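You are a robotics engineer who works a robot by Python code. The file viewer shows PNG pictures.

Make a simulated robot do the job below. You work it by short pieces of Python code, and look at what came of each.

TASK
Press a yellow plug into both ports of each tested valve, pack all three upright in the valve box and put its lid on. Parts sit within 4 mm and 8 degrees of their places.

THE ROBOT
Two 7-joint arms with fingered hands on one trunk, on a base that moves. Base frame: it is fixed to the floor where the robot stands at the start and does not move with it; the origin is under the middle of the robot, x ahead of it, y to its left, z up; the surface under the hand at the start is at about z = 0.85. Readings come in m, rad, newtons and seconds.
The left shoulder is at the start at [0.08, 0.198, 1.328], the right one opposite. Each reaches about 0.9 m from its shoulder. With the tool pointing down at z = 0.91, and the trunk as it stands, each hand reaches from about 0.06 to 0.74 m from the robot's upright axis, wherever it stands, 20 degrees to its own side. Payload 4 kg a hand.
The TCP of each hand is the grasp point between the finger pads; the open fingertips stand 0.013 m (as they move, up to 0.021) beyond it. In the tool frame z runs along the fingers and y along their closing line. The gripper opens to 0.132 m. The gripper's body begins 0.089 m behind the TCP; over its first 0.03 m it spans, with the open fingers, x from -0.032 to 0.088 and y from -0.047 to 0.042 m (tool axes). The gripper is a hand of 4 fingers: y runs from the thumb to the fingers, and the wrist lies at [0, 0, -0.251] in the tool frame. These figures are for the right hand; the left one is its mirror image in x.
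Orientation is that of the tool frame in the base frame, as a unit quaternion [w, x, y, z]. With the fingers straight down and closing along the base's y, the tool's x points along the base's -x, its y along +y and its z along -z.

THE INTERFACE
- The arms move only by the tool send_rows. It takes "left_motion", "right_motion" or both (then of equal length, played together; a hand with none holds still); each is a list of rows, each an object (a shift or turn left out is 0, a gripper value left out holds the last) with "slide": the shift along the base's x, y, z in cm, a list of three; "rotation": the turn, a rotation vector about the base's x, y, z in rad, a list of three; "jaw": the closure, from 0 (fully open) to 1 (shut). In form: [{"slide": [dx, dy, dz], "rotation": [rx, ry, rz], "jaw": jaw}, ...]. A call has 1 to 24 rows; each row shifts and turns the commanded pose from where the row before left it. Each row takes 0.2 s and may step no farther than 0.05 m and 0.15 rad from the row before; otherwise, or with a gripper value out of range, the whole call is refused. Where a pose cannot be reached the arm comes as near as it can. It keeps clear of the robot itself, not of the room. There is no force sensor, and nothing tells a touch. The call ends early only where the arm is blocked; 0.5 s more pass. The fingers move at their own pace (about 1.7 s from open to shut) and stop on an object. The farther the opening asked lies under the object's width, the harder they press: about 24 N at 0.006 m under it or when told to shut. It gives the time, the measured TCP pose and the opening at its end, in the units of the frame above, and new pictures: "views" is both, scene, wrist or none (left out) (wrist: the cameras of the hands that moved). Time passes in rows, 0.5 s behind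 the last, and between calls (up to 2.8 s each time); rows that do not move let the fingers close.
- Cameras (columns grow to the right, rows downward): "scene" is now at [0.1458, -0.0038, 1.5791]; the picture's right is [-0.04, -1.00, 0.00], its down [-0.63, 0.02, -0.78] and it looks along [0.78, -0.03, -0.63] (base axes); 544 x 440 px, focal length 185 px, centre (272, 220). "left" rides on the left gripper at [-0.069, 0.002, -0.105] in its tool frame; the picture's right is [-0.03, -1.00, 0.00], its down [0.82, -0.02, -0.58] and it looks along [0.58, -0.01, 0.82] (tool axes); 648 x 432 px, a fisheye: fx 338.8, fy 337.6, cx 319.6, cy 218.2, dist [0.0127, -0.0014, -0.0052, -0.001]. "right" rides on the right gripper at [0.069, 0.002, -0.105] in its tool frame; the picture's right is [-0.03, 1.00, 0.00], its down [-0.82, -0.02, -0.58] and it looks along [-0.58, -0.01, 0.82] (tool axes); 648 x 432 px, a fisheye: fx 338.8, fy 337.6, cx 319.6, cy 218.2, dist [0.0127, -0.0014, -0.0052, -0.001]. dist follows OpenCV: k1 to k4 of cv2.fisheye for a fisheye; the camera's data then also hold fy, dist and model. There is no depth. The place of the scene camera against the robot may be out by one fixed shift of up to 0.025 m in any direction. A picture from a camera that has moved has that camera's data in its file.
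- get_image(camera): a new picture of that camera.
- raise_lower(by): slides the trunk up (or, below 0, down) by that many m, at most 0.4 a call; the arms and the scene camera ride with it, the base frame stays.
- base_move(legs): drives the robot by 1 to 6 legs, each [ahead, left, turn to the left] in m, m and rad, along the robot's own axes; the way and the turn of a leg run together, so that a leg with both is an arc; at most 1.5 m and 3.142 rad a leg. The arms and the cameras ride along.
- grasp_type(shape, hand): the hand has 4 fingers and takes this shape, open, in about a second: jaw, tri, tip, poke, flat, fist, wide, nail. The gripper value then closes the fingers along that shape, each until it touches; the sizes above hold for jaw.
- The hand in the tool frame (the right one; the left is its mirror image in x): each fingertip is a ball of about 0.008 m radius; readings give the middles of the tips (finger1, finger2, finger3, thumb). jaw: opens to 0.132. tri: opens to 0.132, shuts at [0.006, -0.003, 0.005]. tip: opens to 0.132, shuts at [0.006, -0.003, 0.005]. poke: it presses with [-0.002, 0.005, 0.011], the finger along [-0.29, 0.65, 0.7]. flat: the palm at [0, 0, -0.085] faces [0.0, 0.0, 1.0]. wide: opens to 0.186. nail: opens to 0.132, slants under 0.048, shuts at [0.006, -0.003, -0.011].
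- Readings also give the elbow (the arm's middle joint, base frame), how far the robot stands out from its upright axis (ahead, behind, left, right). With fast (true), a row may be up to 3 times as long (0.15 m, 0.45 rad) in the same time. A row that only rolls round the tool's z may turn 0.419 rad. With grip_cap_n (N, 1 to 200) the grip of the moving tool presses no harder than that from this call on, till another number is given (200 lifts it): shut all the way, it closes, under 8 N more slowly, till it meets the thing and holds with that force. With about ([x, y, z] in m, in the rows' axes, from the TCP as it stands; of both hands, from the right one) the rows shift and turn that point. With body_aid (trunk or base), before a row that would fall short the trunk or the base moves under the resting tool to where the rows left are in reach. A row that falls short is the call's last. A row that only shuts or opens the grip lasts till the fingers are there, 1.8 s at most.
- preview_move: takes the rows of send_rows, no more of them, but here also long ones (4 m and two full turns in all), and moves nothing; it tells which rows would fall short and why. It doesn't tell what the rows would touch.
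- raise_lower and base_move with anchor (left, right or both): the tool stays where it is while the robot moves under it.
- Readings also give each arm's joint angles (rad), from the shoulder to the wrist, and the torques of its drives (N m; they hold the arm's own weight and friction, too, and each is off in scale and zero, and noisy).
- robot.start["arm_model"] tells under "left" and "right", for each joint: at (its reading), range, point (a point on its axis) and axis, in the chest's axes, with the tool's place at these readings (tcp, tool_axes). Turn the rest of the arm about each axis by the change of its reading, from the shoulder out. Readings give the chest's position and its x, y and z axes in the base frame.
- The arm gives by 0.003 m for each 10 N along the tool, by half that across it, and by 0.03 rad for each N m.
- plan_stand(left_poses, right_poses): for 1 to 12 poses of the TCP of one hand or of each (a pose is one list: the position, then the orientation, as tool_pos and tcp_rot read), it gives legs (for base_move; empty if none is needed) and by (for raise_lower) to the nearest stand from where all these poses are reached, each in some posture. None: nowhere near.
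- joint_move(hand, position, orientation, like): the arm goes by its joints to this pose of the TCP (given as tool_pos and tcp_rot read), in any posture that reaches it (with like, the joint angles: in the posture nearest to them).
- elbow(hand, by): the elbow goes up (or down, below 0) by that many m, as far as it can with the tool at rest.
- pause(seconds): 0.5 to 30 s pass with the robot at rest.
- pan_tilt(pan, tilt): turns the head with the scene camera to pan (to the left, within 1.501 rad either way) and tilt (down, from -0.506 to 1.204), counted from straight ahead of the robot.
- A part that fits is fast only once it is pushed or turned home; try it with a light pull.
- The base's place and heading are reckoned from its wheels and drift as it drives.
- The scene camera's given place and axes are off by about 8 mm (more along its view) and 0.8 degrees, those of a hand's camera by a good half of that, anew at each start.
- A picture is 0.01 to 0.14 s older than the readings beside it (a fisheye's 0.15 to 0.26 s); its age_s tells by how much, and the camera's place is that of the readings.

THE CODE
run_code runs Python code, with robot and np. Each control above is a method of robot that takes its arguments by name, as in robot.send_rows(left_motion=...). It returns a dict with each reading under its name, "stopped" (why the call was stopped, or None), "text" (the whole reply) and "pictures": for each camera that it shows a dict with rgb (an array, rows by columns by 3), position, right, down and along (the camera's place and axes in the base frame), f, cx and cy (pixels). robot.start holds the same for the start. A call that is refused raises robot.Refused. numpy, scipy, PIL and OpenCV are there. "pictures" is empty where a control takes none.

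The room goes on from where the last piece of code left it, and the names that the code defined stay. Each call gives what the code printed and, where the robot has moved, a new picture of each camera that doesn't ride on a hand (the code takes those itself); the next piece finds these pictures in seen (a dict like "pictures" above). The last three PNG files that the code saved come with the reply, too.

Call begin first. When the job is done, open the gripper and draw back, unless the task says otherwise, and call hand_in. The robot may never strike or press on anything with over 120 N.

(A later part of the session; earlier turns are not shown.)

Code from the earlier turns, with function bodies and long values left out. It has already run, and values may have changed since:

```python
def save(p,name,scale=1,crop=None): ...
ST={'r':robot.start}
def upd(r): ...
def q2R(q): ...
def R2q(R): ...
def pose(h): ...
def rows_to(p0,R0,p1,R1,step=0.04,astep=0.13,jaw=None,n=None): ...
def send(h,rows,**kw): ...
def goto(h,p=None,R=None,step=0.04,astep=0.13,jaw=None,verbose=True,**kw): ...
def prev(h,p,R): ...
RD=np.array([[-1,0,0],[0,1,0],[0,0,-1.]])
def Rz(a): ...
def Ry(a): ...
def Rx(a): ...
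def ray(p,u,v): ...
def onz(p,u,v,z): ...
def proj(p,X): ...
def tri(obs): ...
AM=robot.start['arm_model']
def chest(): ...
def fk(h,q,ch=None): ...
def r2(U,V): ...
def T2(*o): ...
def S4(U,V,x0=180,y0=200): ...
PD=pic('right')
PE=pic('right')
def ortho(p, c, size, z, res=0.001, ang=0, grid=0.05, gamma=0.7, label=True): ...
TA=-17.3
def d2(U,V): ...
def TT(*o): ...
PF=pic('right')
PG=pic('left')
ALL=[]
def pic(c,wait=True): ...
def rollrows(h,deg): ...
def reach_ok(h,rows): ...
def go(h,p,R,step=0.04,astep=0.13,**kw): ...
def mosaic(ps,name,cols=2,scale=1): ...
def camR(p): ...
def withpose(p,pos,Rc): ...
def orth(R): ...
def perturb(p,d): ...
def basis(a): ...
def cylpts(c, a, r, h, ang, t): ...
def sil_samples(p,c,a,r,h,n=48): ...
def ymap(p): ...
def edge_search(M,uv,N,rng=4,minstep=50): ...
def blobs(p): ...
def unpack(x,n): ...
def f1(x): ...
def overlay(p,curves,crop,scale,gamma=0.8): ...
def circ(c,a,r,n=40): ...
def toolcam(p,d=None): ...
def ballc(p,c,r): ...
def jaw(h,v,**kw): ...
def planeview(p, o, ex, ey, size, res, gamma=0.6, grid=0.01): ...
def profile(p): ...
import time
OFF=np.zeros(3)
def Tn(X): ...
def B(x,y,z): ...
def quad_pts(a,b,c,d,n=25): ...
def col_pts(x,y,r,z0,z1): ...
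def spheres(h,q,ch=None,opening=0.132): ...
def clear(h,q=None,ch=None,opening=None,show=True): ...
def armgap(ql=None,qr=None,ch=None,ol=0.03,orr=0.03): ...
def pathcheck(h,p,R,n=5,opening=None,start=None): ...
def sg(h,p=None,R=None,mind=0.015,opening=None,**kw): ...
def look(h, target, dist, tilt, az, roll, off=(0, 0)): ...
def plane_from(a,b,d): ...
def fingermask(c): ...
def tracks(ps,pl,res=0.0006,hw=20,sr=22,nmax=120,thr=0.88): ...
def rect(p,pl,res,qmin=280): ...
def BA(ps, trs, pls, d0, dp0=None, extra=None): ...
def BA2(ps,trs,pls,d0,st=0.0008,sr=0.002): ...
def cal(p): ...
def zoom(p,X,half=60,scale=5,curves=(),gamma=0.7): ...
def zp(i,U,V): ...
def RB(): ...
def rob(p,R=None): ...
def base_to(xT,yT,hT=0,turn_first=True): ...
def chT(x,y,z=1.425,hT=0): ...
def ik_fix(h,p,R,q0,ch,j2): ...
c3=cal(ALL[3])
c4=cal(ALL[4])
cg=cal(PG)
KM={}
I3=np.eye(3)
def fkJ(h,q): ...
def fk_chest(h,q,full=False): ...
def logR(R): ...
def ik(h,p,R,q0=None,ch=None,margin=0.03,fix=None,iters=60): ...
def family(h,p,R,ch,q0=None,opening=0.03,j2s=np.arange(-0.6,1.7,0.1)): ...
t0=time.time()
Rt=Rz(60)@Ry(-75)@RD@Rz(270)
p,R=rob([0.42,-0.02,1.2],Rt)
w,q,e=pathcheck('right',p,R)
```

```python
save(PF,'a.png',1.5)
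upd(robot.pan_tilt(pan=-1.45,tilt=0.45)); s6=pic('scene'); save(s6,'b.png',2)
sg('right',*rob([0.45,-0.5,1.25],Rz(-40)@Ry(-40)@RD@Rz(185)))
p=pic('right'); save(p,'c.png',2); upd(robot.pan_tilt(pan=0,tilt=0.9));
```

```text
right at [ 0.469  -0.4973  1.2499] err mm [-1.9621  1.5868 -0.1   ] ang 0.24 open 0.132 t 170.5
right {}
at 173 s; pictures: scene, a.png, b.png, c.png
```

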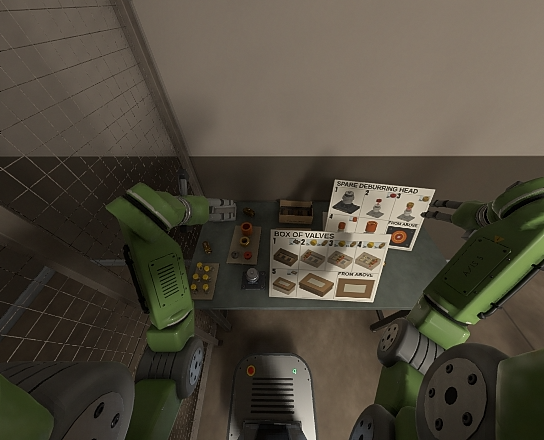

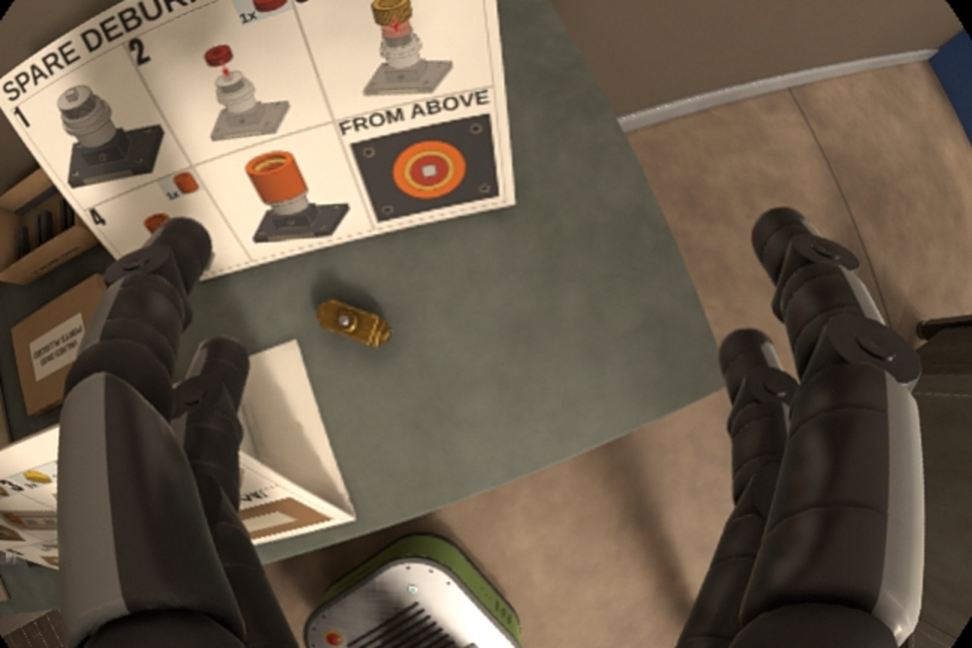

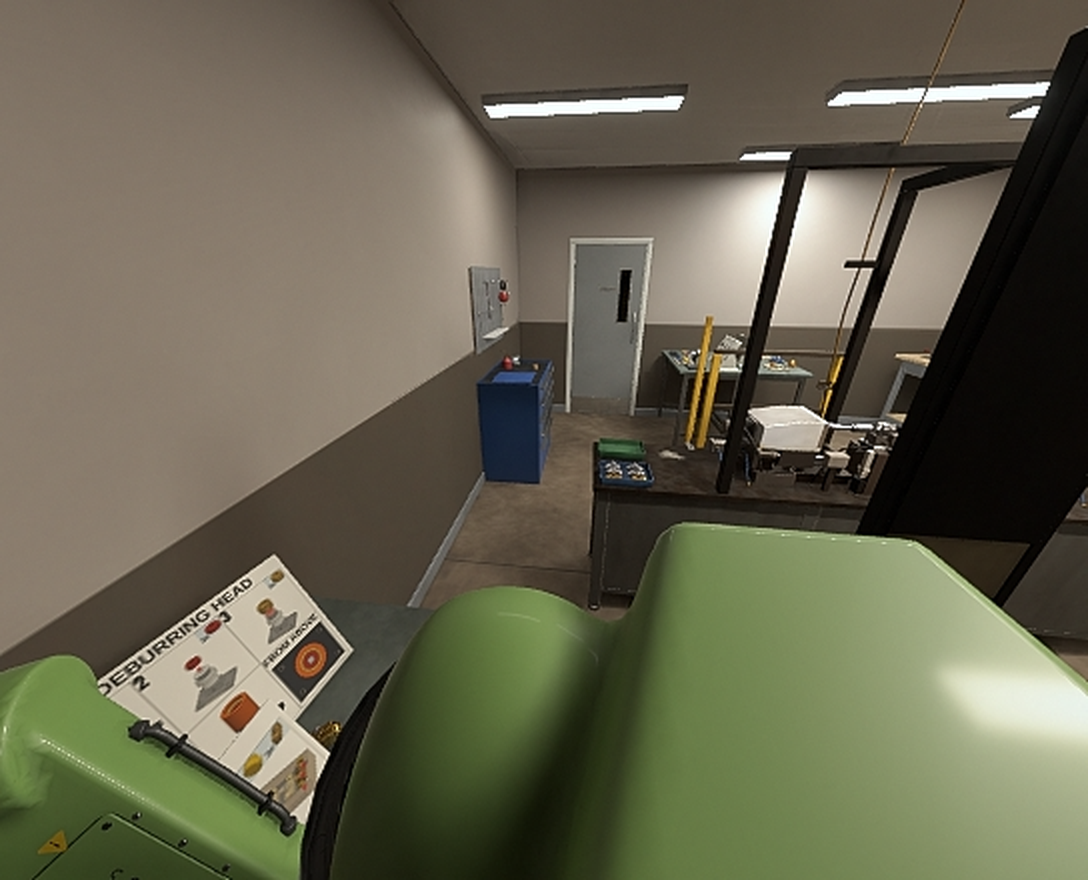

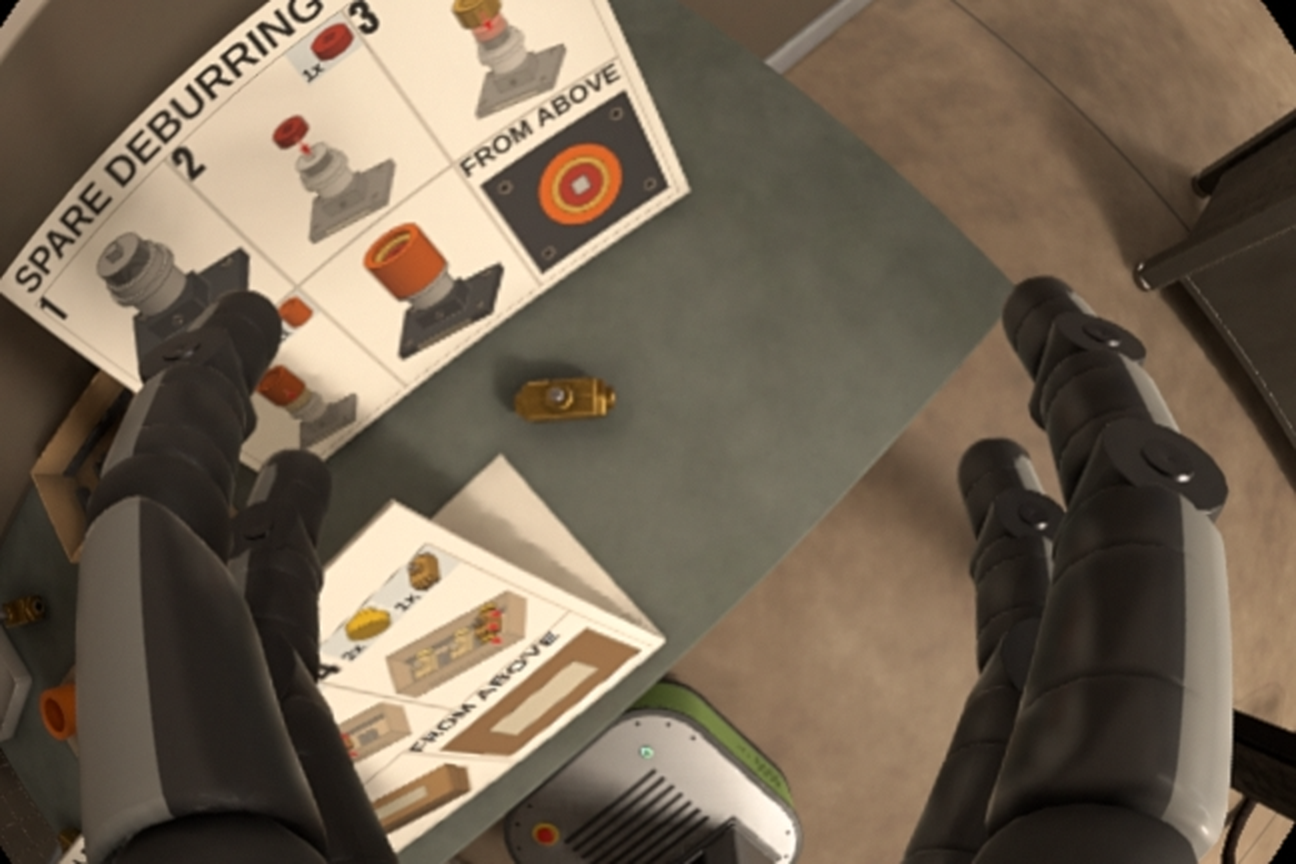

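```python
RL0=Rz(TA)@RD@Rz(180)
poses={'slotR':(0.97,-0.004,0.885),'slotRhi':(0.97,-0.004,0.99),'slotL':(0.975,0.10,0.885),'lid':(0.80,0.085,0.865),'lidhi':(0.80,0.085,0.98),'M':(0.985,0.32,0.875)}
t0=time.time()
for bx,by,hT,cz in [(0.45,0.27,-15,1.425),(0.45,0.27,-15,1.35),(0.45,0.27,-15,1.30),(0.42,0.27,-10,1.30),(0.42,0.23,-28,1.33),(0.48,0.28,-5,1.33)]:
    print(bx,by,hT,cz)
    for k,pT in poses.items():
        fam=family('left',B(*pT),RL0,chT(bx,by,cz,hT),j2s=np.arange(-0.8,1.7,0.1))
        print('   ',k,len(fam),(min(f[3] for f in fam),max(f[3] for f in fam),round(float(fam[0][0][1]),1),round(float(fam[-1][0][1]),1)) if fam else '')
print(time.time()-t0)
```

```text
0.45 0.27 -15 1.425
    slotR 0 
    slotRhi 4 ((0.108, 'mid'), (0.124, 'mid'), 0.8, 1.1)
    slotL 5 ((0.1, 'mid'), (0.112, 'mid'), 0.4, 0.8)
    lid 7 ((0.038, 'fore'), (0.048, 'fore'), -0.2, 0.4)
    lidhi 6 ((0.037, 'elbow'), (0.06, 'fore'), -0.3, 0.2)
    M 7 ((0.177, 'mid'), (0.184, 'mid'), -0.2, 0.4)
0.45 0.27 -15 1.35
    slotR 3 ((0.076, 'mid'), (0.078, 'mid'), 0.9, 1.1)
    slotRhi 4 ((0.079, 'mid'), (0.086, 'mid'), 0.8, 1.1)
    slotL 6 ((0.099, 'mid'), (0.103, 'mid'), 0.3, 0.8)
    lid 8 ((0.043, 'fore'), (0.062, 'fore'), -0.3, 0.4)
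    lidhi 2 ((0.038, 'elbow'), (0.045, 'elbow'), -0.3, -0.2)
    M 9 ((0.178, 'mid'), (0.181, 'mid'), -0.3, 0.5)
0.45 0.27 -15 1.3
    slotR 4 ((0.066, 'mid'), (0.067, 'mid'), 0.8, 1.1)
    slotRhi 5 ((0.069, 'mid'), (0.073, 'mid'), 0.8, 1.2)
    slotL 6 ((0.1, 'mid'), (0.109, 'mid'), 0.3, 0.8)
    lid 5 ((0.051, 'fore'), (0.068, 'elbow'), -0.3, 0.1)
    lidhi 0 
    M 4 ((0.178, 'mid'), (0.183, 'mid'), -0.3, -0.0)
0.42 0.27 -10 1.3
    slotR 0 
    slotRhi 3 ((0.078, 'mid'), (0.08, 'mid'), 1.2, 1.4)
    slotL 5 ((0.088, 'mid'), (0.093, 'mid'), 0.6, 1.0)
    lid 8 ((0.04, 'fore'), (0.056, 'elbow'), -0.1, 0.6)
    lidhi 0 
    M 7 ((0.177, 'mid'), (0.181, 'mid'), -0.0, 0.6)
0.42 0.23 -28 1.33
    slotR 5 ((0.036, 'mid'), (0.037, 'mid'), 0.4, 0.8)
    slotRhi 2 ((0.038, 'mid'), (0.043, 'mid'), 0.4, 0.5)
    slotL 7 ((0.064, 'mid'), (0.072, 'mid'), -0.0, 0.6)
    lid 7 ((0.034, 'fore'), (0.051, 'elbow'), -0.6, -0.0)
    lidhi 1 ((0.021, 'elbow'), (0.021, 'elbow'), -0.6, -0.6)
    M 7 ((0.125, 'mid'), (0.126, 'mid'), -0.4, 0.2)
0.48 0.28 -5 1.33
    slotR 2 ((0.106, 'mid'), (0.108, 'mid'), 1.2, 1.3)
    slotRhi 4 ((0.093, 'mid'), (0.099, 'mid'), 1.0, 1.3)
    slotL 5 ((0.111, 'mid'), (0.115, 'mid'), 0.5, 0.9)
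    lid 7 ((0.055, 'fore'), (0.068, 'fore'), -0.1, 0.5)
    lidhi 1 ((0.045, 'elbow'), (0.045, 'elbow'), -0.1, -0.1)
    M 8 ((0.197, 'mid'), (0.203, 'mid'), -0.2, 0.5)
17.580034494400024
at 173 s; pictures: none, as the robot has not moved
```

```python
c=cal(p); cf=cal(PF)
for nm,a,b,z in [('s1BR',(665,640),(472,693),0.856),('baseBR',(499,454),(396,454),0.857),('s2BR',(690,191),(687,273),0.856),('stem',(560,397),(459,427),0.9055)]:
    print(nm,Tn(onz(c,*d2(*a),z)),Tn(onz(cf,*d2(*b),z)))
sg('right',*rob([0.25,-0.66,1.25],Rz(-70)@Ry(-40)@RD@Rz(185)))
sg('right',*rob([0.05,-0.70,1.25],Rz(-90)@Ry(-40)@RD@Rz(185)))
print(ST['r']['right_joint angles'],ST['r']['stands out'],ST['r']['left_joint angles'])
for bx,by,hT in [(0.15,0.16,-15),(0.3,0.22,-15),(0.45,0.27,-16)]:
    for h in ('left','right'): clear(h,ch=chT(bx,by,ST['r']['chest position'][2],hT))
```

```text
s1BR [ 0.5033 -0.2372  0.856 ] [ 0.5008 -0.2364  0.856 ]
baseBR [ 0.6957 -0.2447  0.857 ] [ 0.692  -0.2472  0.857 ]
s2BR [ 0.7438 -0.5015  0.856 ] [ 0.7427 -0.5025  0.856 ]
stem [ 0.6829 -0.3118  0.9055] [ 0.6847 -0.3127  0.9055]
right at [ 0.2347 -0.5968  1.2497] err mm [ 1.9005 -3.6869 -0.3   ] ang 0.19 open 0.132 t 174.8
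right {}
right at [ 0.0316 -0.5721  1.2499] err mm [ 1.73    0.5284 -0.1   ] ang 0.2 open 0.132 t 176.5
right {}
[1.663, -0.283, 1.421, 1.333, 2.416, 2.217, -2.325] [0.527, 0.275, 0.283, 0.732] [0.012, -0.52, 1.264, 1.876, 2.297, 2.32, -2.433]
left {}
right {}
left {}
right {}
left {'fence': (0.045, 'upper'), 'wall': (0.062, 'finger')}
right {}
at 176 s; pictures: scene
```

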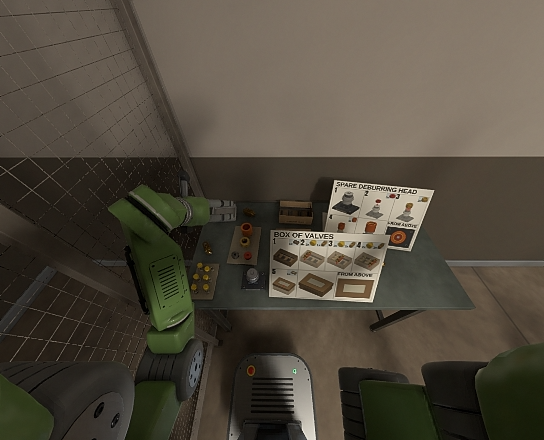

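```python
sg('left',*rob([0.47,0.18,1.23],Ry(-40)@RD))
base_to(0.30,0.25,-16)
upd(robot.pan_tilt(pan=0.3,tilt=1.0)); s7=pic('scene'); save(s7,'a.png',2)
p=pic('left'); save(p,'b.png',2)
```

```text
left at [0.6923 0.1473 1.2291] err mm [ 2.5653  2.0296 -0.9   ] ang 0.14 open 0.1319 t 177.9
left {}
base [0.2983 0.2462 0.    ] -16.046143676613912 t 180.9
left {'fence': (0.068, 'upper')}
right {}
at 183 s; pictures: scene, a.png, b.png
```

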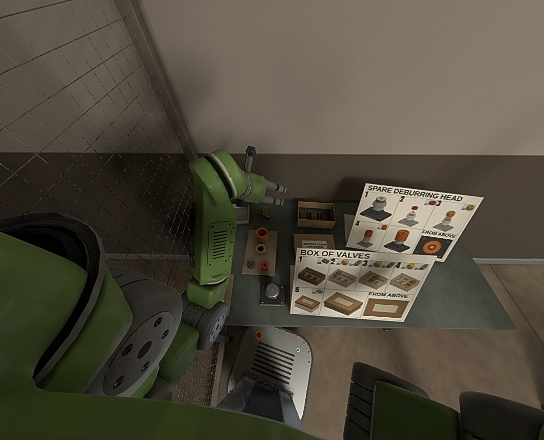

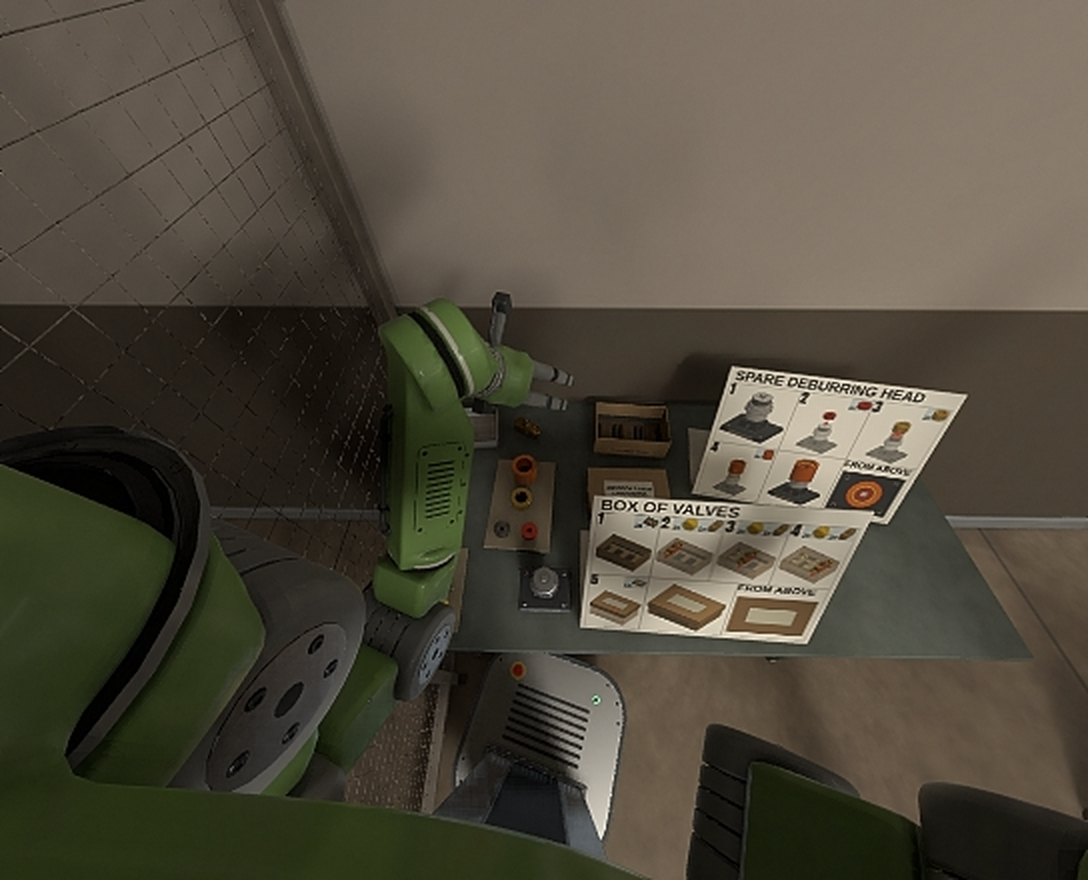

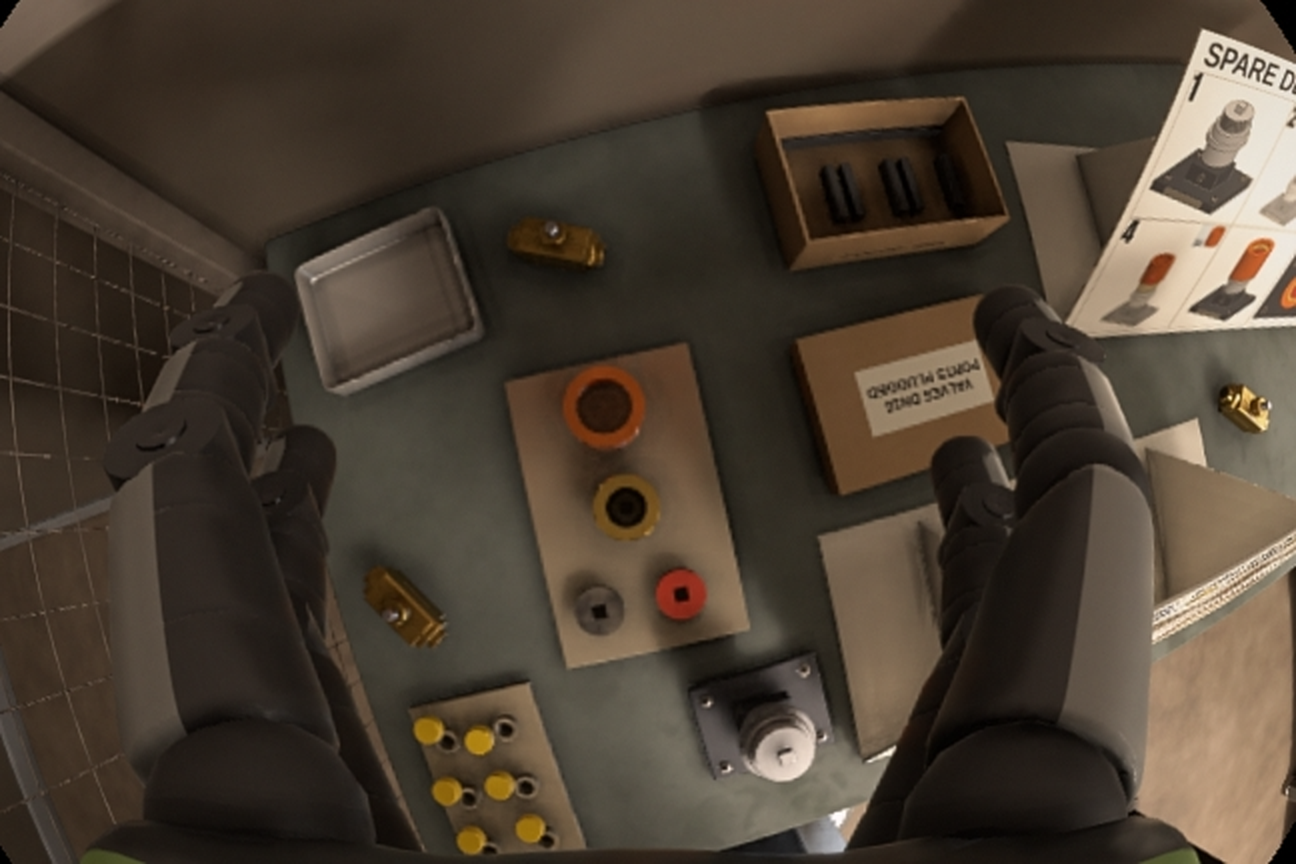

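```python
cE=cal(PE); cD=cal(PD)
LM={}
LM['red']=tri([(c3,*d2(982,113)),(c4,*d2(898,326)),(cg,*d2(993,243)),(cE,*d2(552,533))])
LM['gray']=tri([(c3,*d2(852,46)),(c4,*d2(860,211)),(cg,*d2(889,195)),(cE,*d2(472,503))])
LM['baseBL']=tri([(c3,*d2(1145,195)),(cg,*d2(1131,304)),(cE,*d2(709,564)),(cD,*d2(422,511))])
LM['boardFL']=tri([(c3,*d2(730,105)),(c4,*d2(737,171)),(cg,*d2(794,248)),(cE,*d2(418,537))])
LM['boardBR']=tri([(cE,*d2(697,317)),(cD,*d2(417,290)),(c4,*d2(1147,257))])
for k,v in LM.items(): print(k,Tn(v[0]),v[1])
LM={k:Tn(v[0]) for k,v in LM.items()}
c=cal(p)
for k,UV in dict(red=(682,594),gray=(599,610),baseBL=(819,537),boardFL=(567,668),boardBR=(687,344)).items():
    print(k,(Tn(onz(c,*d2(*UV),LM[k][2]))-LM[k])*1000)
```

```text
red [0.7014 0.2887 0.8755] [array([-0.6,  2.5]), array([0.4, 0.6]), array([0.4, 0.9]), array([-0.5, -2.2])]
gray [0.7037 0.3484 0.8769] [array([-0.7,  2.7]), array([0.7, 0.3]), array([0.5, 0.5]), array([-0.4, -1.7])]
baseBL [0.711  0.1755 0.8544] [array([-0.2,  3.3]), array([0.3, 2. ]), array([ 0.2, -2.5]), array([-0.5, -1.3])]
boardFL [0.6665 0.3836 0.864 ] [array([-1.6,  2.9]), array([1.1, 1. ]), array([0.4, 0.6]), array([-0.2, -2. ])]
boardBR [0.8772 0.2335 0.8597] [array([0.4, 0.2]), array([-0.2,  0. ]), array([ 0.1, -0.4])]
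red [ 6.085  -6.4513 -0.    ]
gray [ 8.3431 -6.653  -0.    ]
baseBL [ 5.0078 -4.9943 -0.    ]
boardFL [ 6.9208 -6.0576 -0.    ]
boardBR [ 4.9358 -4.5322 -0.    ]
at 183 s; pictures: none, as the robot has not moved
```

```python
OFF[:]=[0.006,-0.006,0]
base_to(0.44,0.262,-17)
print(ST['r']['text'][-400:])
upd(robot.pan_tilt(pan=0.3,tilt=1.15)); s7=pic('scene'); save(s7,'a.png',2)
p=pic('left'); save(p,'b.png',2)
```

```text
STOPPED: stopped in leg 2: the robot was blocked (the scanner: something stands in the base's way); the commanded pose is now the measured one
base [0.373  0.2607 0.    ] -17.07746770784939 t 188.1
left {'fence': (0.046, 'upper')}
right {}
own, up): [-0.834, 0.006]
robot x, y, heading: [0.4376, 0.1305, -0.6]
stands out: [0.5, 0.275, 0.275, 0.731]
chest position: [0.4349, 0.1289, 1.425]
chest axes: [[0.8251, -0.565, -0.0005], [0.565, 0.8251, 0.0009], [-0.0001, -0.001, 1.0]]
head pan, tilt: [0.3, 0.998]
stopped in leg 2: the robot was blocked (the scanner: something stands in the base's way); the commanded pose is now the measured one
at 190 s; pictures: scene, a.png, b.png
```

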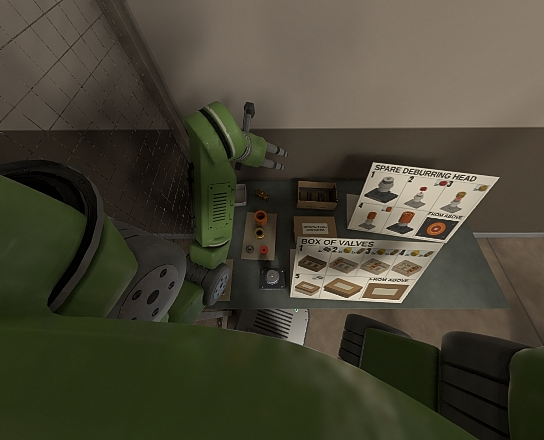

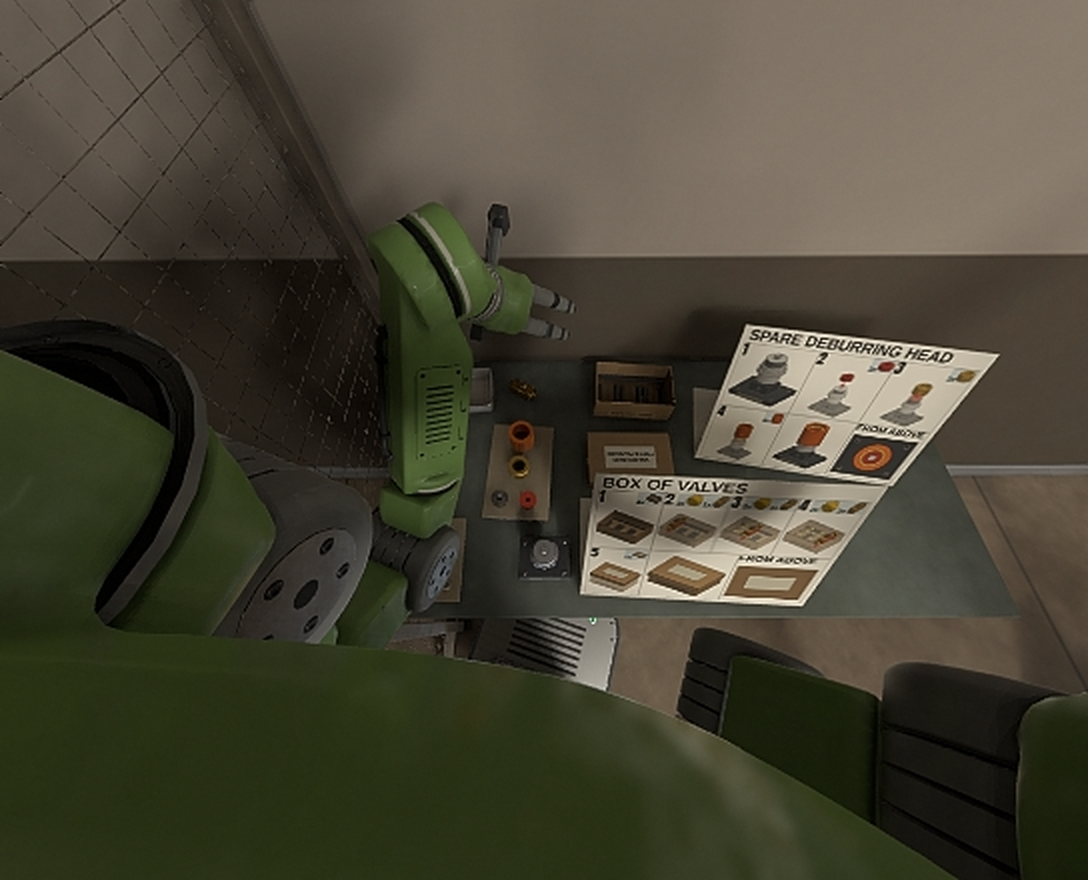

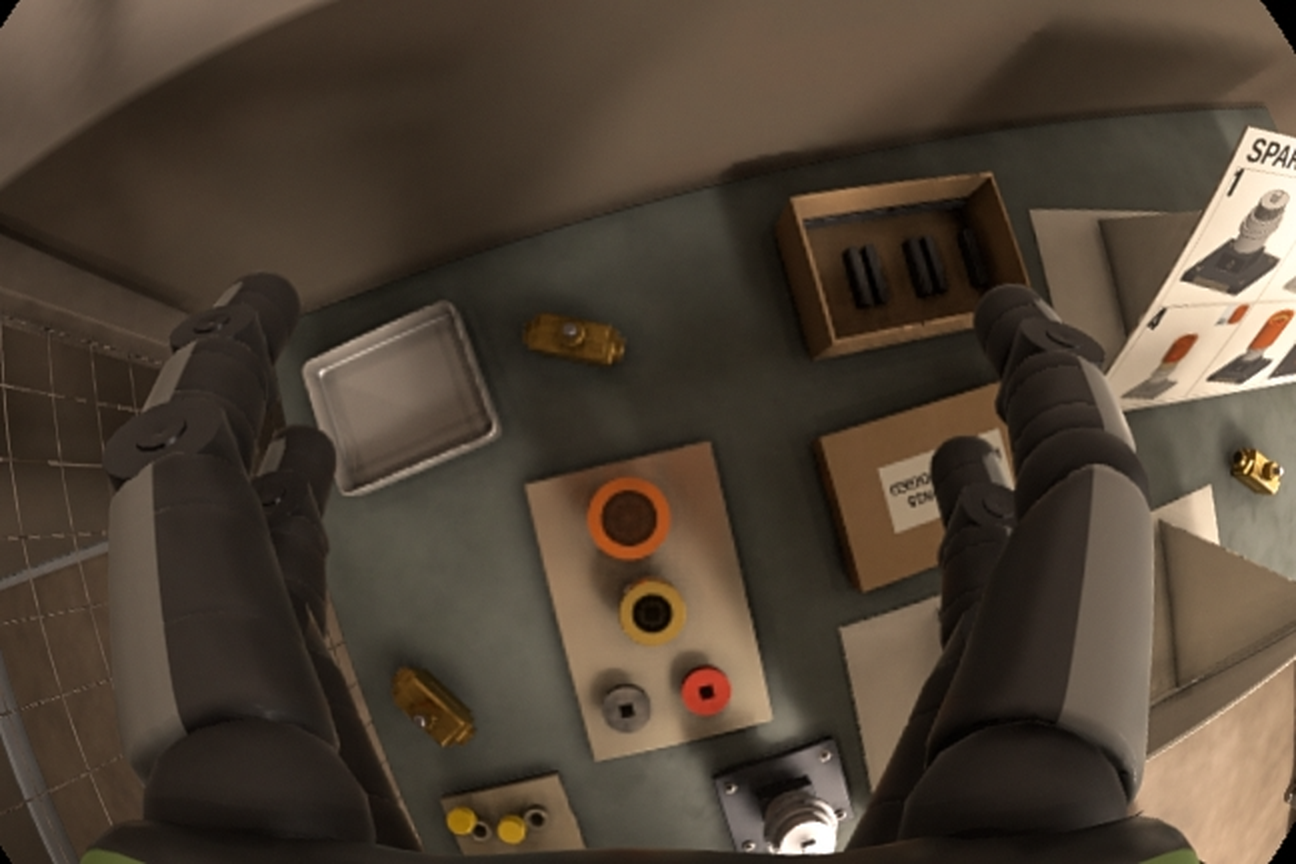

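```python
n1=len(ALL)
for pT,tilt,az,roll in [((0.93,0.13,1.10),35,-30,0),((0.95,0.07,1.03),30,-35,30),((0.97,0.08,1.02),20,-35,35)]:
    if sg('left',B(*pT),Rz(TA+az)@Ry(-tilt)@RD@Rz(-roll)): pic('left')
mosaic(ALL[n1:],'a.png'); print(ST['r']['left_joint angles'],ST['r']['chest position'])
```

```text
left at [ 0.9299 -0.1614  1.1011] err mm [-0.6306 -1.4475  1.1   ] ang 0.21 open 0.1319 t 192.6
left {'fence': (0.064, 'upper')}
left at [ 0.9334 -0.2225  1.0288] err mm [ 1.6167  0.6857 -1.2   ] ang 0.33 open 0.1319 t 194.4
left {'sheet1': (0.058, 'elbow')}
left at [ 0.9537 -0.2211  1.0216] err mm [-0.1523 -1.5144  1.6   ] ang 0.23 open 0.1319 t 195.8
left {'sheet1': (0.075, 'elbow'), 'wall': (0.061, 'cam')}
[-0.347, 0.25, 0.613, 1.079, 2.499, 1.937, -1.559] [0.4366, 0.1279, 1.4246]
at 196 s; pictures: scene, a.png
```

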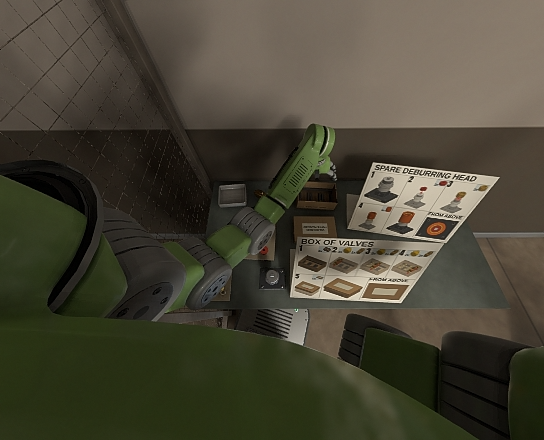

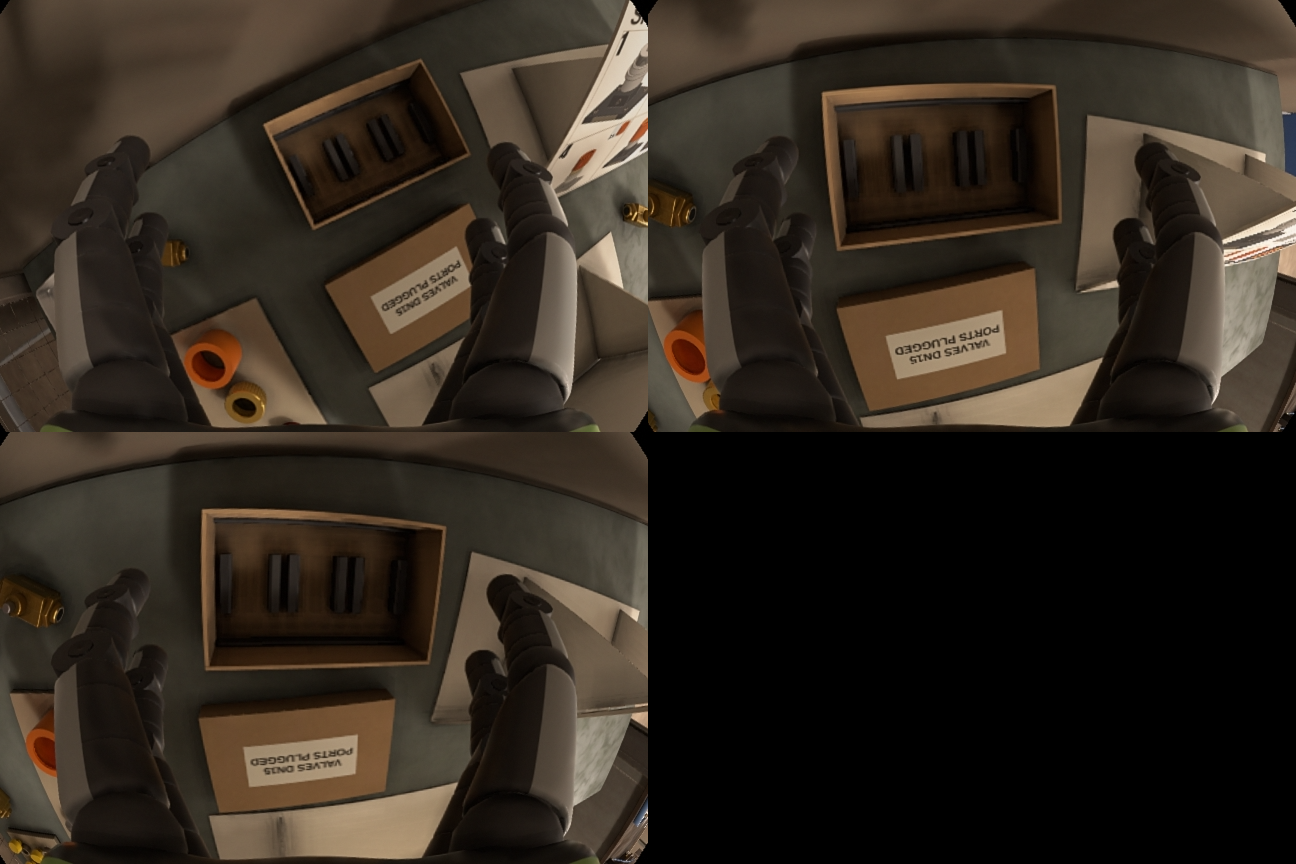

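```python
for pT,tilt,az,roll in [((0.965,0.06,0.97),22,-35,35),((0.93,0.08,0.98),22,-35,125),((0.92,0.10,0.98),20,-35,200)]:
    if sg('left',B(*pT),Rz(TA+az)@Ry(-tilt)@RD@Rz(-roll)): pic('left')
BP=[cal(p) for p in ALL[n1:]]
BX=B(0.972,0.048,0.88)
def zoom2(p,X,hw,hh,scale,curves=(),gamma=0.5):
    u,v=proj(p,X)[0].round().astype(int); crop=(int(u-hw),int(v-hh),int(u+hw),int(v+hh))
    return overlay(p,curves,crop,scale,gamma),crop
ZB=[zoom2(p,BX,175,135,4) for p in BP[3:]]
for i,z in enumerate(ZB): save(z[0],'abc'[i]+'.png')
print([z[1] for z in ZB])
```

```text
left at [ 0.9433 -0.2377  0.9692] err mm [ 0.169  -0.5061 -0.8   ] ang 0.32 open 0.1319 t 197.2
left {'sheet1': (0.06, 'elbow'), 'wall': (0.069, 'cam')}
left at [ 0.9144 -0.2061  0.9801] err mm [-1.2618  1.5906  0.1   ] ang 0.43 open 0.1319 t 200.7
left {'sheet1': (0.052, 'elbow')}
left at [ 0.9116 -0.1874  0.9798] err mm [-0.4617 -1.7784 -0.2   ] ang 0.42 open 0.1319 t 203.7
left {'sheet1': (0.058, 'elbow')}
[(128, 20, 478, 290), (155, -9, 505, 261), (109, 8, 459, 278)]
at 204 s; pictures: scene, a.png, b.png, c.png
```

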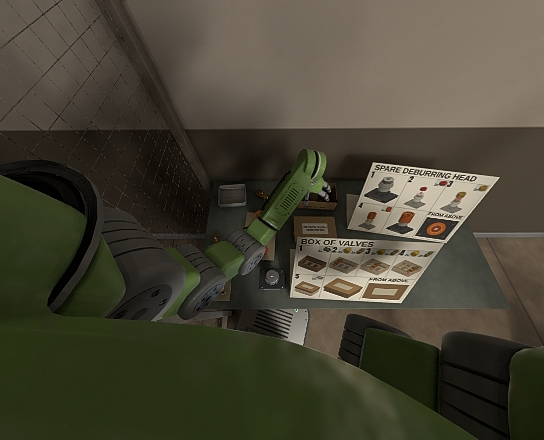

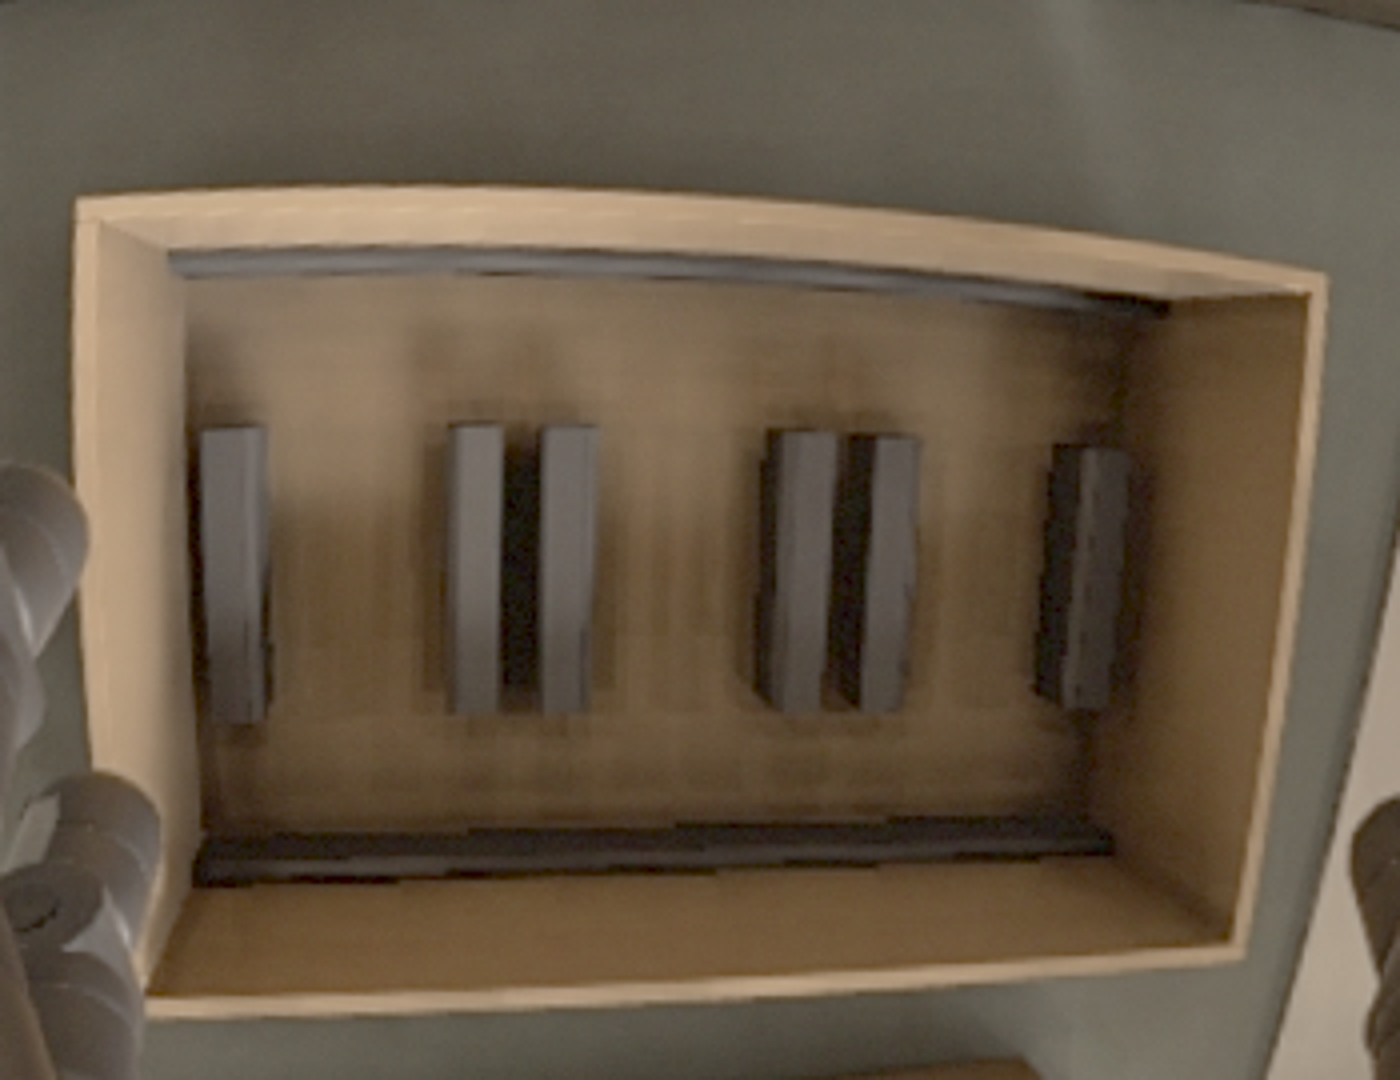

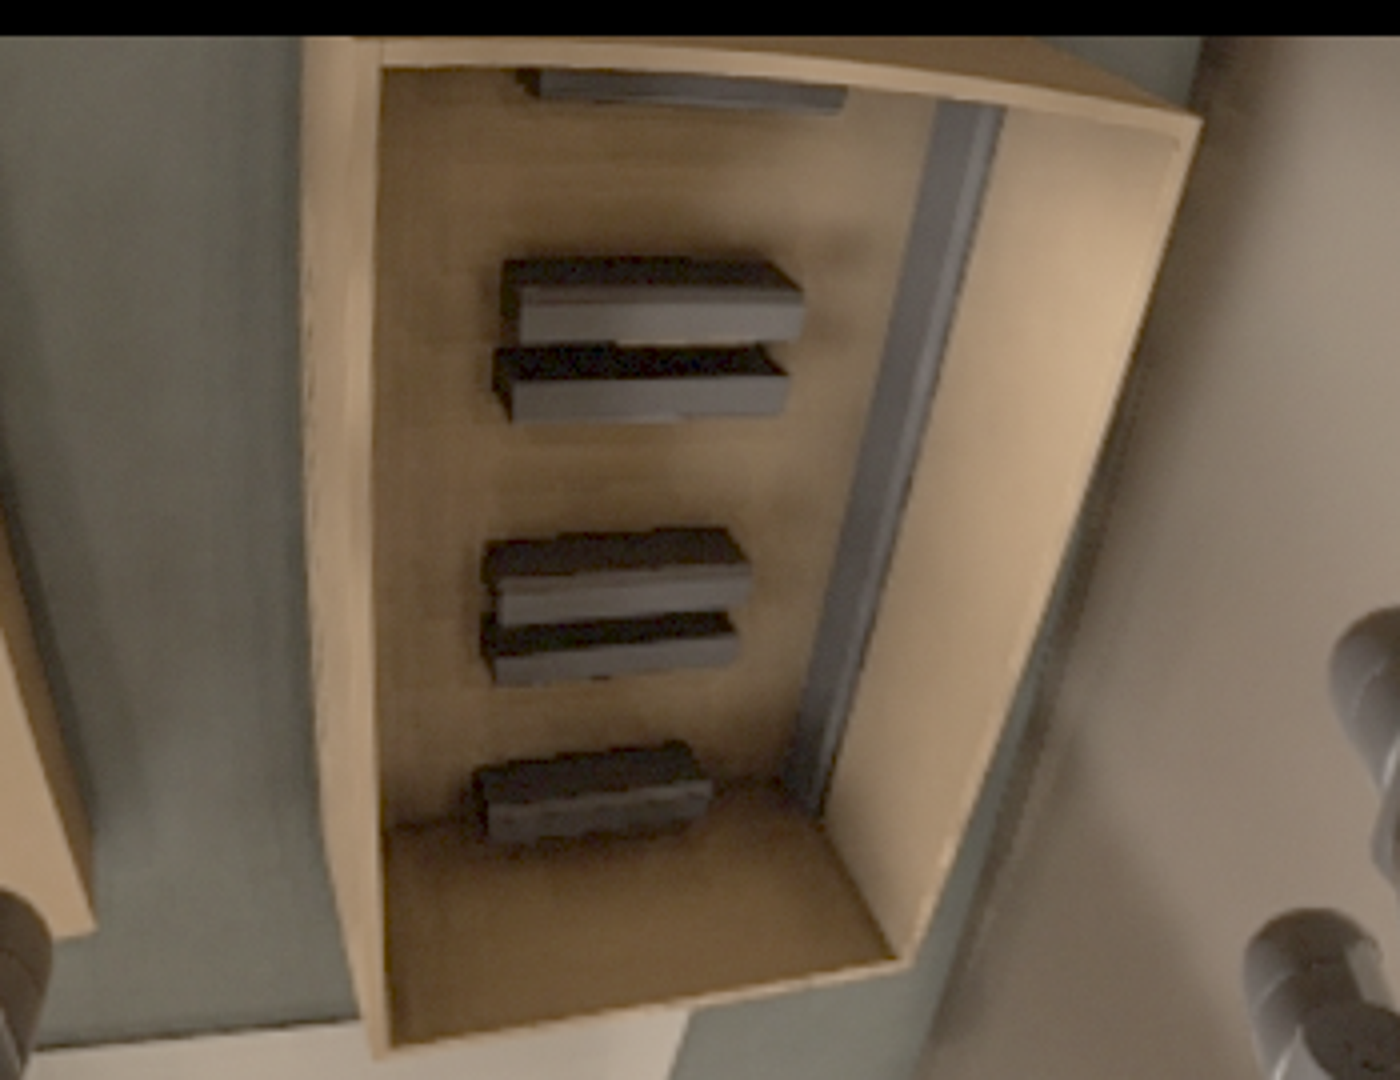

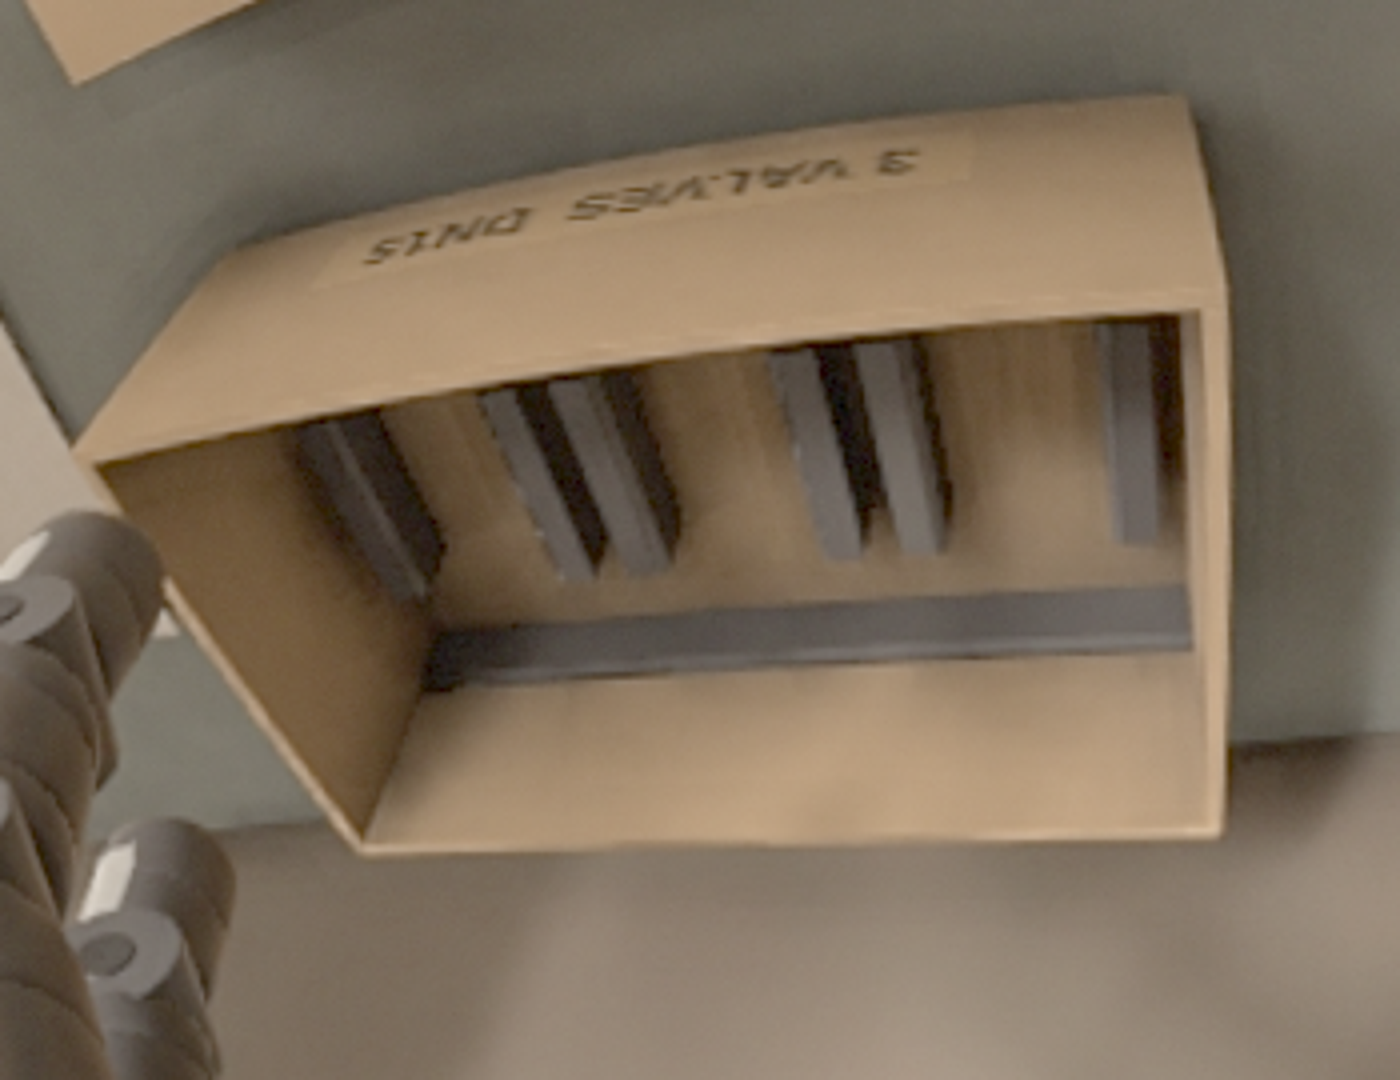

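```python
def zb(i,U,V):
    c=ZB[i][1]; return (BP[3+i],c[0]+U/4-0.5,c[1]+V/4-0.5)
F=dict(BL={0:(77,199),1:(1201,121),2:(1224,838)},BR={0:(1329,274),1:(908,968),2:(362,857)},FR={0:(1244,959),1:(374,1060),2:(72,447)},FLin={0:(148,995),1:(383,68),2:(1200,310)},
 BLin={0:(99,221),1:(1178,140),2:(1207,828)},BRin={0:(1309,292),1:(895,958),2:(365,843)},FRin={0:(1229,941),1:(391,1045),2:(100,465)},
 rib2_backR={0:(502,424),1:(802,337),2:(908,553)},rib2_frontR={0:(500,712),1:(523,342)},rib3_backL={0:(541,427),1:(789,376),2:(862,556)},rib3_frontL={0:(540,712),1:(511,381)},
 rib4_backR={0:(837,433),1:(748,603),2:(630,576)},rib5_backL={0:(875,437),1:(738,633),2:(598,579)},
 rib2_botbackL={1:(768,259),2:(953,505)},rib4_botbackL={1:(727,528),2:(682,515),0:(762,462)},rib6_botbackL={1:(688,742),2:(446,548)},
 railtopR={0:(1168,302),1:(822,820),2:(427,692)},railbotR={1:(778,780),2:(435,634)},botFL={2:(1186,96),1:(303,37)})
X={k:tri([zb(i,*uv) for i,uv in v.items()]) for k,v in F.items()}
c=np.mean([X[k][0] for k in ('FLin','BLin','BRin','FRin')],0); ax=X['BLin'][0]+X['FLin'][0]-X['BRin'][0]-X['FRin'][0]; yaw=np.degrees(np.arctan2(ax[1],ax[0]))-90; print(c,Tn(c),yaw,yaw-TA)
for k,v in X.items(): print(k,(Rz(-yaw)@(v[0]-[c[0],c[1],0.854])*1000).round(1),np.abs(v[1]).max())
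BOXC=np.array([c[0],c[1],0.854]);BOXYAW=yaw
```

```text
[ 0.9405 -0.2479  0.9103] [0.9657 0.049  0.9103] -20.68767991331096 -3.387679913310958
BL [55.8 87.8 56.7] 1.7
BR [ 55.4 -87.4  57.3] 1.6
FR [-56.  -88.2  55.7] 1.8
FLin [-52.6  84.4  56. ] 2.1
BLin [52.6 84.6 56.9] 1.5
BRin [ 52.3 -85.1  55.8] 1.2
FRin [-52.3 -83.8  56.5] 1.9
rib2_backR [24.4 31.1 12. ] 1.7
rib2_frontR [-23.4  30.2  11.5] 0.4
rib3_backL [23.5 23.7 12.7] 0.4
rib3_frontL [-24.3  23.    9.9] 0.2
rib4_backR [ 24.1 -24.3  12.5] 1.2
rib5_backL [ 23.5 -31.   12.9] 1.0
rib2_botbackL [20.6 41.2  2.6] 0.8
rib4_botbackL [ 19.3 -13.6   2.7] 2.6
rib6_botbackL [ 22.2 -69.1  -0.2] 0.1
railtopR [ 51.7 -83.7  14.3] 1.1
railbotR [ 44.9 -81.3   2.5] 0.0
botFL [-60.5  84.3  13.8] 5.5
at 204 s; pictures: none, as the robot has not moved
```

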